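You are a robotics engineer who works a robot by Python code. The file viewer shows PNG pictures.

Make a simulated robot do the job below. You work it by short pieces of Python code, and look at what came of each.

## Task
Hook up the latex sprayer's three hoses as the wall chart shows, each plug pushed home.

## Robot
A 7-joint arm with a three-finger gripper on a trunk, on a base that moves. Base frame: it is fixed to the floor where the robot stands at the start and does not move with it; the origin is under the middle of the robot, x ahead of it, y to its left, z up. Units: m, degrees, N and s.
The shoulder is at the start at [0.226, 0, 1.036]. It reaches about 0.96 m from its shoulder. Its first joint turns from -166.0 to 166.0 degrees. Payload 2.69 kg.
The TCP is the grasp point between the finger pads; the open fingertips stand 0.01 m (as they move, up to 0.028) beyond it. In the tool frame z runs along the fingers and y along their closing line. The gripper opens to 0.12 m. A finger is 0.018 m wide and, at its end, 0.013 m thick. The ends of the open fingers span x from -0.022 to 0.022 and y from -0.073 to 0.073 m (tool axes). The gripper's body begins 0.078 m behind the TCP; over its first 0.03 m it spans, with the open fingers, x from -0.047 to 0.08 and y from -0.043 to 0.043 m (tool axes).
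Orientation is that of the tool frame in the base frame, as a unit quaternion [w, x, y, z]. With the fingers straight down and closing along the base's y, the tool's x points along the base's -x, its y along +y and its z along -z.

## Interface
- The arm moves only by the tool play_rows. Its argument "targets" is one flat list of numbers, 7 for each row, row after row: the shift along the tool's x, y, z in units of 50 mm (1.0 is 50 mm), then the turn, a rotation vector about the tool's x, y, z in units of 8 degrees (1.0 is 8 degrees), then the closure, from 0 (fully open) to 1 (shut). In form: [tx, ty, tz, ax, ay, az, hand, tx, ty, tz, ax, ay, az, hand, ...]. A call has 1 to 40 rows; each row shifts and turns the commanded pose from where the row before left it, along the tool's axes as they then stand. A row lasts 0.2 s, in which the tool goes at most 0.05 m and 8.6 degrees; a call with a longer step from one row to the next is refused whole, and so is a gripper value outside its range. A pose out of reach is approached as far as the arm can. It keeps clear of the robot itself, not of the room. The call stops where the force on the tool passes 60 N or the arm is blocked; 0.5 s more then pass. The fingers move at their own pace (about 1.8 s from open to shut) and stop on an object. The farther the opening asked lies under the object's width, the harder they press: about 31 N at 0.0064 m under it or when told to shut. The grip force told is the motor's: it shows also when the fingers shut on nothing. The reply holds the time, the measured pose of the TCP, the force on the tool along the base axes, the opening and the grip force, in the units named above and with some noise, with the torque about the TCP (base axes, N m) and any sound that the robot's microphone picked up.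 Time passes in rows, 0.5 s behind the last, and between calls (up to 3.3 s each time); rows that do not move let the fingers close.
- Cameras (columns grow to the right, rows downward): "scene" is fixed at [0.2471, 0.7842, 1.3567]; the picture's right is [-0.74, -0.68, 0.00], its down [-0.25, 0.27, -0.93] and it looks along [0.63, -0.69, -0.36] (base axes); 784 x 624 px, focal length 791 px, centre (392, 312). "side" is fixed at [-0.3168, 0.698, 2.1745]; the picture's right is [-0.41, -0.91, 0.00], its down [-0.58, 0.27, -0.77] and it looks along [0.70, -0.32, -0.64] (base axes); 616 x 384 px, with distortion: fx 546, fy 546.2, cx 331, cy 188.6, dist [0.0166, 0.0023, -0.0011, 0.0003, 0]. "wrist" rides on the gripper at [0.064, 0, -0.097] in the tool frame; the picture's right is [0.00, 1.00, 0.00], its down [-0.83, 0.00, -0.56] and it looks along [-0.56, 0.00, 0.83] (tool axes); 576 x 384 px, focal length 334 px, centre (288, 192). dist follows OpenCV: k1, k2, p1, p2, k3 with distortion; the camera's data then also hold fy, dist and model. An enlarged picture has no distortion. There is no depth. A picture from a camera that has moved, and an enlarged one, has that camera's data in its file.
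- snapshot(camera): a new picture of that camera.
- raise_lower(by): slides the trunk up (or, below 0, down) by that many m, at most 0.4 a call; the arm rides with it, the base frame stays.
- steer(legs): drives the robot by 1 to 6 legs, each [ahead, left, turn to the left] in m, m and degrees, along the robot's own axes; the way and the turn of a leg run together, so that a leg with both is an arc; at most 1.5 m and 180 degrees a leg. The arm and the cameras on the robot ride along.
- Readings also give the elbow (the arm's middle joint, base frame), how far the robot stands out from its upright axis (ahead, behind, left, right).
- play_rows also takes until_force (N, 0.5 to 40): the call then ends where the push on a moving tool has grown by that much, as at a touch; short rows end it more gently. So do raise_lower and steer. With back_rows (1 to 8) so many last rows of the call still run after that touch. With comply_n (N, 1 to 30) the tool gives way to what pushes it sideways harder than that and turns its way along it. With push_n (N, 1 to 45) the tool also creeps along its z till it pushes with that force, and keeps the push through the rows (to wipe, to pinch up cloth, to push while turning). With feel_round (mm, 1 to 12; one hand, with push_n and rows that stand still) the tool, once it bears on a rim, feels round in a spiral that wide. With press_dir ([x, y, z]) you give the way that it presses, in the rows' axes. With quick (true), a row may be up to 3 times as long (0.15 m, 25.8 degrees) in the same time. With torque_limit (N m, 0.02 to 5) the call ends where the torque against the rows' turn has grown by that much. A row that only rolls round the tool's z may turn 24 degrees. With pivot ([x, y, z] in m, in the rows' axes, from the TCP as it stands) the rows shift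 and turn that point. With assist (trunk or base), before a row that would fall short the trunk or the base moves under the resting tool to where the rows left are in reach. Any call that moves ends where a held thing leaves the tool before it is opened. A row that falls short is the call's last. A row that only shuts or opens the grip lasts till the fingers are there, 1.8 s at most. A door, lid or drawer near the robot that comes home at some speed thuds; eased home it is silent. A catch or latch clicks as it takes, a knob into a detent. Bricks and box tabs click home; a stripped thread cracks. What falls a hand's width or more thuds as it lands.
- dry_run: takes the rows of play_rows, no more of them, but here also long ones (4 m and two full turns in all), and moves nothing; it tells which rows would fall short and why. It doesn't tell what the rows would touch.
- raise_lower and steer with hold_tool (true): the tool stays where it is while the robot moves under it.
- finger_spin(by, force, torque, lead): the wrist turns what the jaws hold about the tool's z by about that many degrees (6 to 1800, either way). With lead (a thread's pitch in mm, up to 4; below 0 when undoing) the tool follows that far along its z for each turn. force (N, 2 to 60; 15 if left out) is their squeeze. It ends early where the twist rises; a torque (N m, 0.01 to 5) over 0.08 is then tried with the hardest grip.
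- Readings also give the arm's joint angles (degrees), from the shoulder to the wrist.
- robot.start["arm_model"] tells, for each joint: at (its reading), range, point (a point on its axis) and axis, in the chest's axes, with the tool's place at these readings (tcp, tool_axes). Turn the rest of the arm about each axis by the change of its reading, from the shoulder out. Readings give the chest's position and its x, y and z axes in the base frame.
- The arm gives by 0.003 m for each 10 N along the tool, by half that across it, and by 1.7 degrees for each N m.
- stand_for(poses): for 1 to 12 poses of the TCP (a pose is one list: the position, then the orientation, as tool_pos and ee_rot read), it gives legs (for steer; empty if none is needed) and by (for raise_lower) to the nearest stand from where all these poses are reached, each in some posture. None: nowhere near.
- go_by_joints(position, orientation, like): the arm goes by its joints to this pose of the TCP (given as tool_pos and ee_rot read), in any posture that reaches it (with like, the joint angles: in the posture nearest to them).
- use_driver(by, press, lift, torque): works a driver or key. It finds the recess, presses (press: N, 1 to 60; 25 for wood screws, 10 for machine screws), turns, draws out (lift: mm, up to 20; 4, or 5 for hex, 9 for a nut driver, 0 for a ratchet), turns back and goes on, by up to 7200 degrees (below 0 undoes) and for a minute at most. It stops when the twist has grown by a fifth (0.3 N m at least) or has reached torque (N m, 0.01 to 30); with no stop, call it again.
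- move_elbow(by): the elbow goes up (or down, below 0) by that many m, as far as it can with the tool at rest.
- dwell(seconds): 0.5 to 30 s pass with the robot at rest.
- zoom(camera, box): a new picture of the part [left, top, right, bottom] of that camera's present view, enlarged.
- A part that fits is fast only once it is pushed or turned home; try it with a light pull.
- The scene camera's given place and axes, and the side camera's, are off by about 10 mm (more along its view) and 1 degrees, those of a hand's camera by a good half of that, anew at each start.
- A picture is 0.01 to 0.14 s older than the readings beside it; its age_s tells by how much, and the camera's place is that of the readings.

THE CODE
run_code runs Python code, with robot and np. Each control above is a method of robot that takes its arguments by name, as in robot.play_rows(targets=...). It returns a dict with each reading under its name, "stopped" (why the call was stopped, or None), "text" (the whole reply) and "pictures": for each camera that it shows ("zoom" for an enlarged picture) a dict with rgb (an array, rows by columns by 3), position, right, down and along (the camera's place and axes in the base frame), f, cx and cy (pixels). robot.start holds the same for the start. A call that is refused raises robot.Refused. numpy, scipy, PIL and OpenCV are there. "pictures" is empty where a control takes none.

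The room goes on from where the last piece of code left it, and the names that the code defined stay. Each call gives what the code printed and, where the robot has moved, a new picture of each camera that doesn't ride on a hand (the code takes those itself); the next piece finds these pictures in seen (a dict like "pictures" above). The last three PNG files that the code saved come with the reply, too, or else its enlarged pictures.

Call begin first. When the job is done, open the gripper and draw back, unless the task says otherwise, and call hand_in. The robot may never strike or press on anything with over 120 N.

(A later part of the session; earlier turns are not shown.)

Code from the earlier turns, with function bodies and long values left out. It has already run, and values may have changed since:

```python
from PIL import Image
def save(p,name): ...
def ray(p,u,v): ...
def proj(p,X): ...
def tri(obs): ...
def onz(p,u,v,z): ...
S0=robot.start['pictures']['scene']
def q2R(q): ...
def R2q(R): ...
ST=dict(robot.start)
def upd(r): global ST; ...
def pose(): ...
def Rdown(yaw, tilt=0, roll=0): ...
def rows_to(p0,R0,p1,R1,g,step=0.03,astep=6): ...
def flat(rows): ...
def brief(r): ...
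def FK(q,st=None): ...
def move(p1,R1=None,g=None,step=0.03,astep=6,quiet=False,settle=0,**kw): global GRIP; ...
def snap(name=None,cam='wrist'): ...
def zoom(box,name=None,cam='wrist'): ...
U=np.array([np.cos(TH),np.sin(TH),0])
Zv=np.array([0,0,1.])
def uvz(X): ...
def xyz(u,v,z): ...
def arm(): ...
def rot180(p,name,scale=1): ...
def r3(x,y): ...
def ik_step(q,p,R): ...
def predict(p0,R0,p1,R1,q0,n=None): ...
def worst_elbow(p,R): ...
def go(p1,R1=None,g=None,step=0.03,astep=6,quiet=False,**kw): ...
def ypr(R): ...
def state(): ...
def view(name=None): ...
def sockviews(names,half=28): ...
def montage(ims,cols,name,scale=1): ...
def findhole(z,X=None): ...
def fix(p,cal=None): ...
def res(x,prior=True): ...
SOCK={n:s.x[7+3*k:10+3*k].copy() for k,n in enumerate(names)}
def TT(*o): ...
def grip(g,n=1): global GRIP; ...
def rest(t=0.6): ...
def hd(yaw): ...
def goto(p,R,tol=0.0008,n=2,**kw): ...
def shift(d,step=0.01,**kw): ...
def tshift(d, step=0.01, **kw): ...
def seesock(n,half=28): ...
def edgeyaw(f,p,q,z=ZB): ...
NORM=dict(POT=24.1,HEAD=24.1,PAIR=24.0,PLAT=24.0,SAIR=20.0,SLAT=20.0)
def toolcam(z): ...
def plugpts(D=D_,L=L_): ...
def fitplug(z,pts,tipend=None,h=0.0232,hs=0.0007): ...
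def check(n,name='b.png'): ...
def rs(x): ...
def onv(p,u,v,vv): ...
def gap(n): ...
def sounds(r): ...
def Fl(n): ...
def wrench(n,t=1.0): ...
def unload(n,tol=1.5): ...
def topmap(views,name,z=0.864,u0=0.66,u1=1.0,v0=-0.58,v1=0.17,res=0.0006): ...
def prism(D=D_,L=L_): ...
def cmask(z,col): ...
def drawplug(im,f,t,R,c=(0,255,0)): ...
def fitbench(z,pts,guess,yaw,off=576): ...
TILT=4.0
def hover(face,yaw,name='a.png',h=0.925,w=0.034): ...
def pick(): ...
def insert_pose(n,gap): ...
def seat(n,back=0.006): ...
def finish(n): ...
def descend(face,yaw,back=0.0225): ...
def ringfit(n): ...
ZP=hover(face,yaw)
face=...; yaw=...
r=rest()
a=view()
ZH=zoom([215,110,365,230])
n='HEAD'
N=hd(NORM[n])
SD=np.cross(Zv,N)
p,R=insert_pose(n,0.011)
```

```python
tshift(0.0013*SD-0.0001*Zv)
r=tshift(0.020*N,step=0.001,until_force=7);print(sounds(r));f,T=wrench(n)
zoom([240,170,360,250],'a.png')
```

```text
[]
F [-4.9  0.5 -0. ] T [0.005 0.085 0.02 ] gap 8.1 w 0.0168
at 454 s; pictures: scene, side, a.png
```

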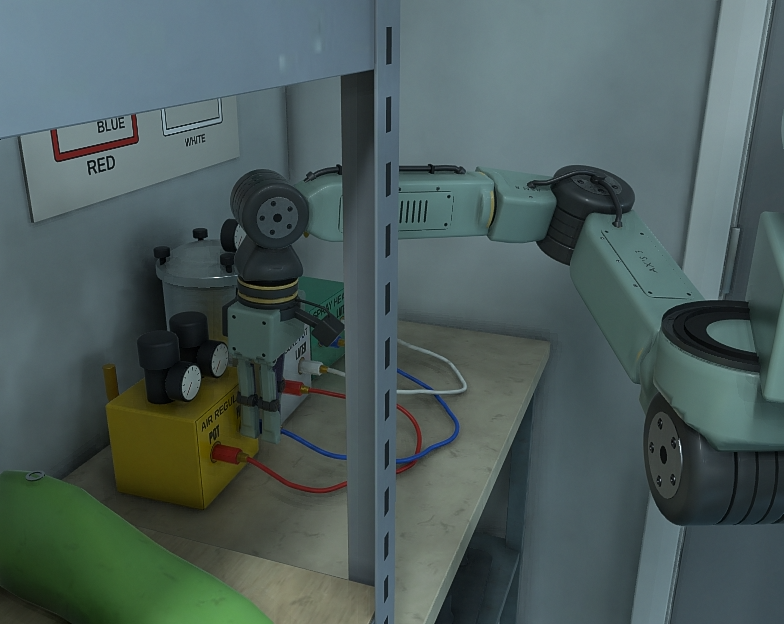

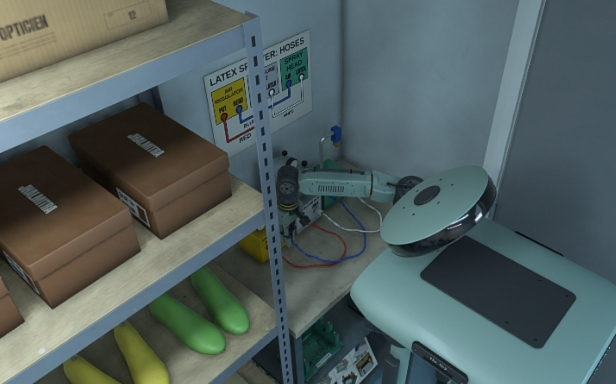

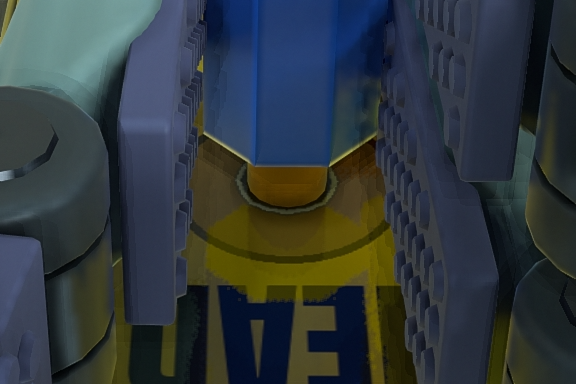

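```python
r=tshift(0.005*N,step=0.001,until_force=7);print(sounds(r));wrench(n)
assert gap(n)<6.8
ok=seat(n,0.006);print(ok)
if ok:
    z=finish(n);save(z,'b.png')
```

```text
[]
F [-8.6  0.2 -0.2] T [-0.016  0.16   0.03 ] gap 4.9 w 0.0168
F [-8.7  0.2 -0.2] T [0.006 0.161 0.01 ] gap 4.9 w 0.0168
F [ 2.3  0.2 -0.6] T [-0.02  -0.046  0.03 ] gap 5.0 w 0.0168
F [0.6 0.1 0.2] T [ 0.038 -0.061 -0.02 ] gap 5.0 w 0.0168
moved back 4.80371079915203
F [-0.8  0.2 -0.3] T [ 0.009 -0.004  0.   ] gap 10.0 w 0.0168
[]
F [-6.2  0.5  0.1] T [-0.018  0.107  0.02 ] gap 9.9 w 0.0168
[]
F [-13.7  -0.    2.1] T [-0.019  0.227  0.01 ] gap 8.3 w 0.0168
['heard: snap']
F [-10.3  -0.1   1.9] T [-0.025  0.165  0.   ] gap 4.6 w 0.0168
[]
F [-18.9   1.6   1.7] T [0.028 0.283 0.12 ] gap 4.5 w 0.0168
True
F [-19.1   1.5   1.9] T [0.038 0.257 0.09 ] gap 4.5 w 0.0168
F [ 4.3 -1.9 -0.1] T [-0.041 -0.091  0.   ] gap 4.5 w 0.0168
F [ 0.8 -0.7  0.4] T [-0.011 -0.05   0.07 ] gap 4.5 w 0.0168
pull []
F [ 5.3  1.3 -0.1] T [-0.008 -0.117  0.05 ] gap 4.5 w 0.0168
gave mm -0.010810283183444014
F [ 5.8  0.8 -0.1] T [ 0.018 -0.107  0.05 ] gap 4.5 w 0.0168
F [-0.5  2.3 -0.1] T [ 0.024 -0.044  0.09 ] gap 4.5 w 0.0168
F [0.3 1.1 0.2] T [ 0.023 -0.021  0.08 ] gap 4.5 w 0.0168
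at 481 s; pictures: scene, side, a.png, b.png
```

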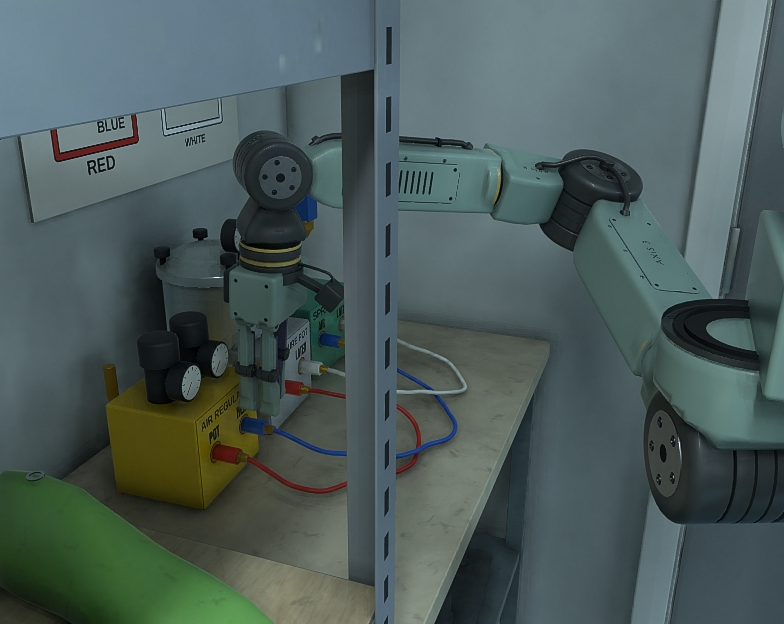

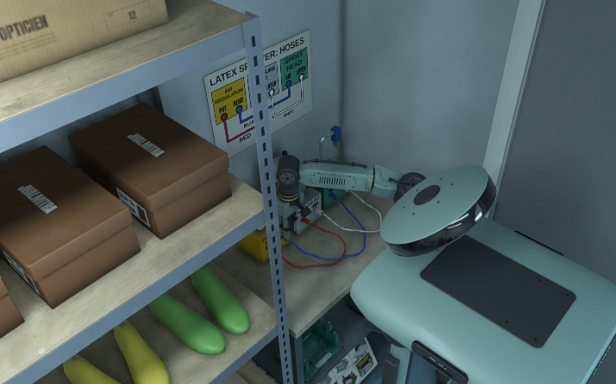

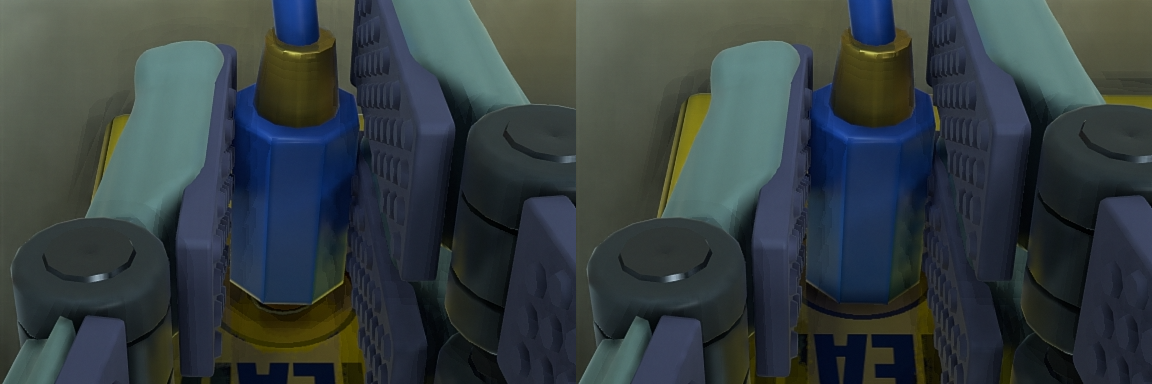

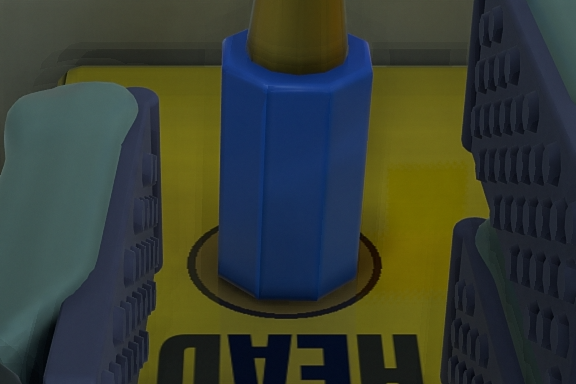

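```python
go(xyz(0.875,-0.05,1.01),Rdown(23,TILT));grip(0.0)
tiles=[]
for v,ns in ((-0.03,('POT','HEAD')),(-0.195,('PAIR','PLAT')),(-0.35,('SAIR','SLAT'))):
    go(xyz(0.885,v,1.01),Rdown(23,TILT),quiet=True);rest();w=view()
    c=proj(fix(w),(SOCK[ns[0]]+SOCK[ns[1]])/2-0.005*U)
    z=zoom([c[0]-84,c[1]-56,c[0]+84,c[1]+56]);tiles.append(Image.fromarray(np.clip(np.asarray(z['rgb'])*1.4,0,255).astype('uint8')).rotate(180))
montage(tiles,3,'a.png',0.9)
go(xyz(0.80,-0.20,1.06),Rdown(23,10))
go(xyz(0.76,-0.18,1.09),Rdown(23,10));rest()
r=upd(robot.steer(legs=[[-0.13,0,0]]));print(sounds(r));arm();rest(3);state()
w=view();rot180(w,'b.png',1.6)
s=snap(cam='scene');montage([Image.fromarray(S0['rgb']).crop((0,150,560,624)),Image.fromarray(s['rgb']).crop((0,150,560,624))],2,'c.png')
```

```text
tcp [ 0.8764 -0.0489  1.0116] yaw,tilt,roll [22.6  4.   0. ] F [0.4 0.8 0.7] w 0.0273 gf 0.0 elbow [ 0.588 -0.277  1.179] q [72.6, 112.2, -70.9, 111.8, 115.1, -95.4, 45.1]
  tcp [ 0.799  -0.2005  1.0584] yaw,tilt,roll [22.8 10.3 -0.8] F [0.2 0.4 0. ] w 0.1201 gf 0.0 elbow [ 0.44  -0.314  1.161] q [98.3, 107.9, -59.9, 113.5, 114.8, -99.4, 23.9]
  tcp [ 0.7594 -0.1797  1.0906] yaw,tilt,roll [23.2 10.   0.3] F [-0.4  0.2  0.4] w 0.1201 gf 0.1 elbow [ 0.413 -0.304  1.17 ] q [102.2, 108.9, -53.1, 116.0, 121.2, -102.3, 25.9]
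[]
  shoulder [0.3283 0.0262 1.0344] elbow [ 0.2863 -0.3059  1.1715] wrist [ 0.5901 -0.1816  1.3235] tcp [ 0.6323 -0.18    1.0905]
  tcp [ 0.6323 -0.1799  1.0902] yaw,tilt,roll [23.2 10.   0.3] F [ 0.6  0.9 -0.5] w 0.1201 gf 0.1 elbow [ 0.287 -0.309  1.172] q [102.1, 109.0, -53.1, 115.9, 121.3, -102.5, 25.9]
at 496 s; pictures: scene, side, a.png, b.png, c.png
```

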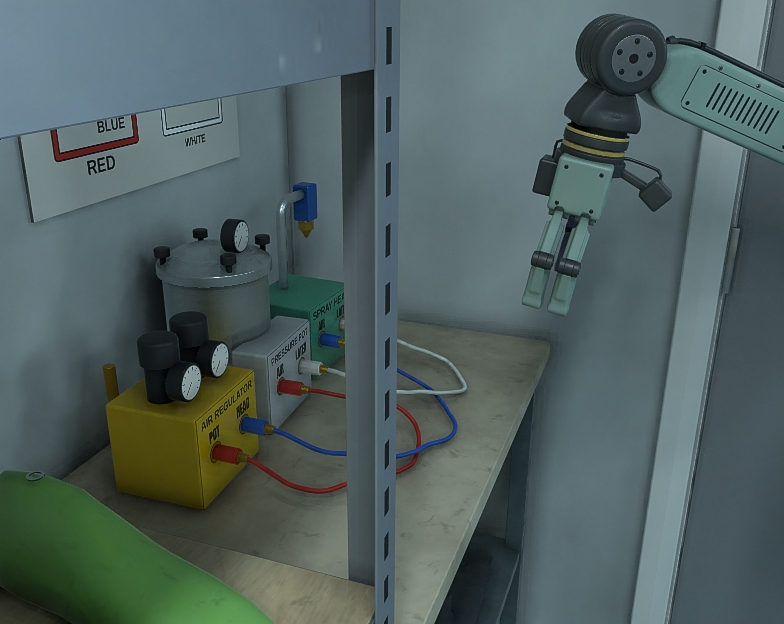

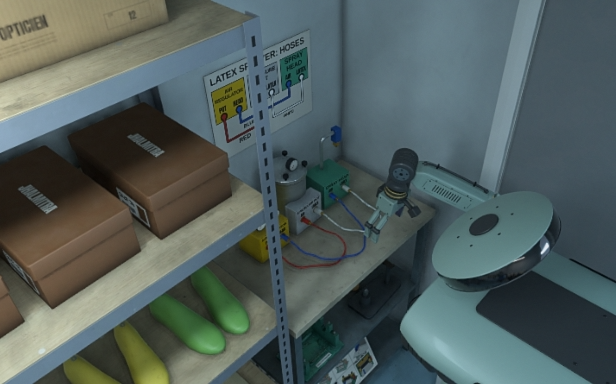

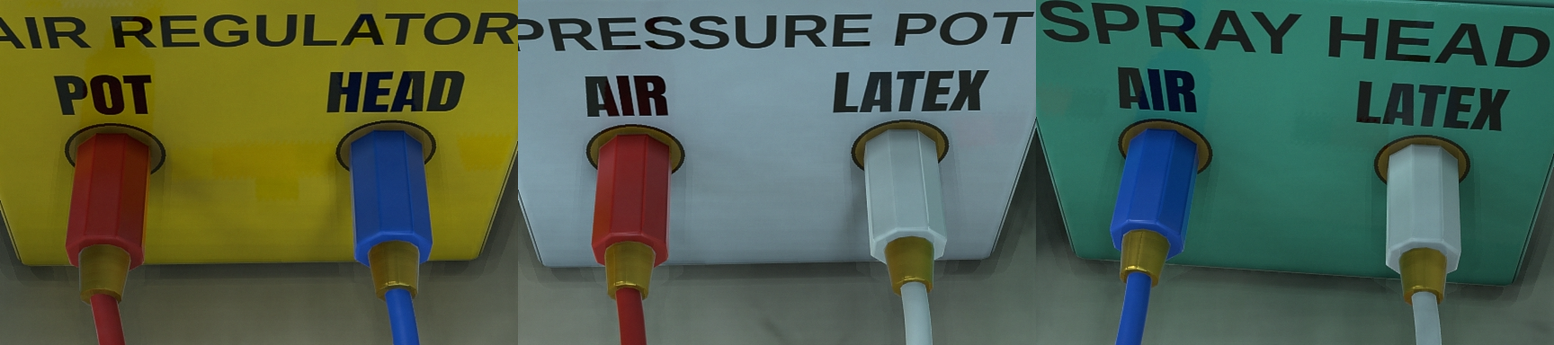

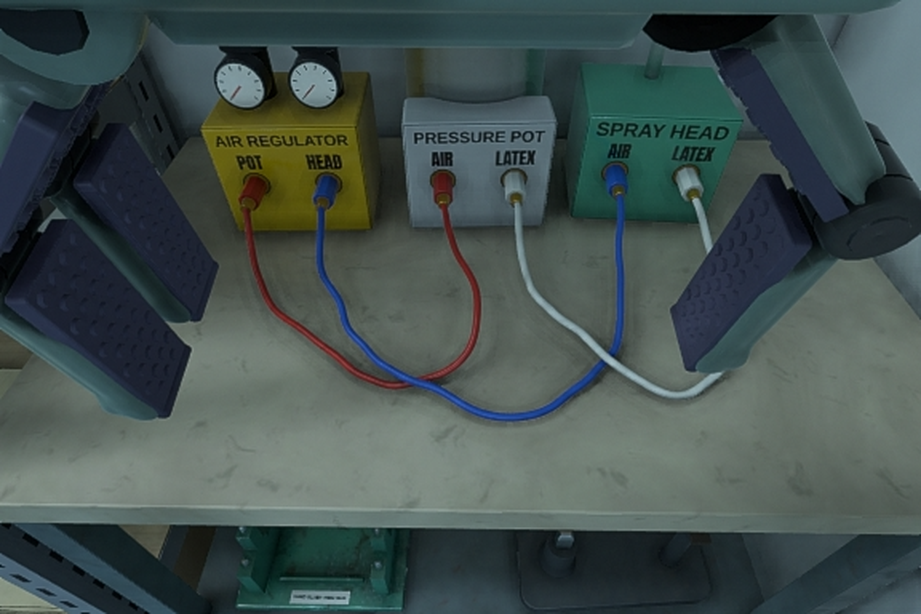

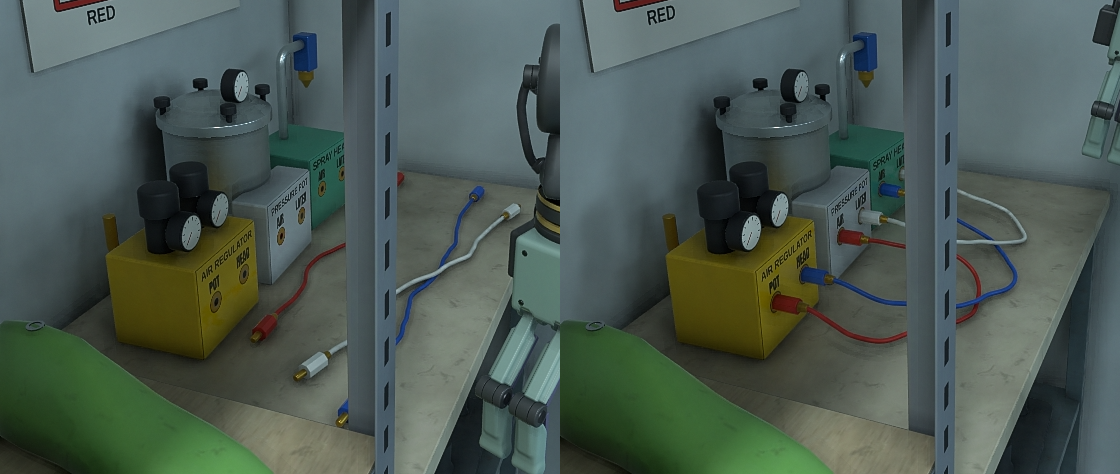

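Request:
hand_in()

```text
Handed in.
```

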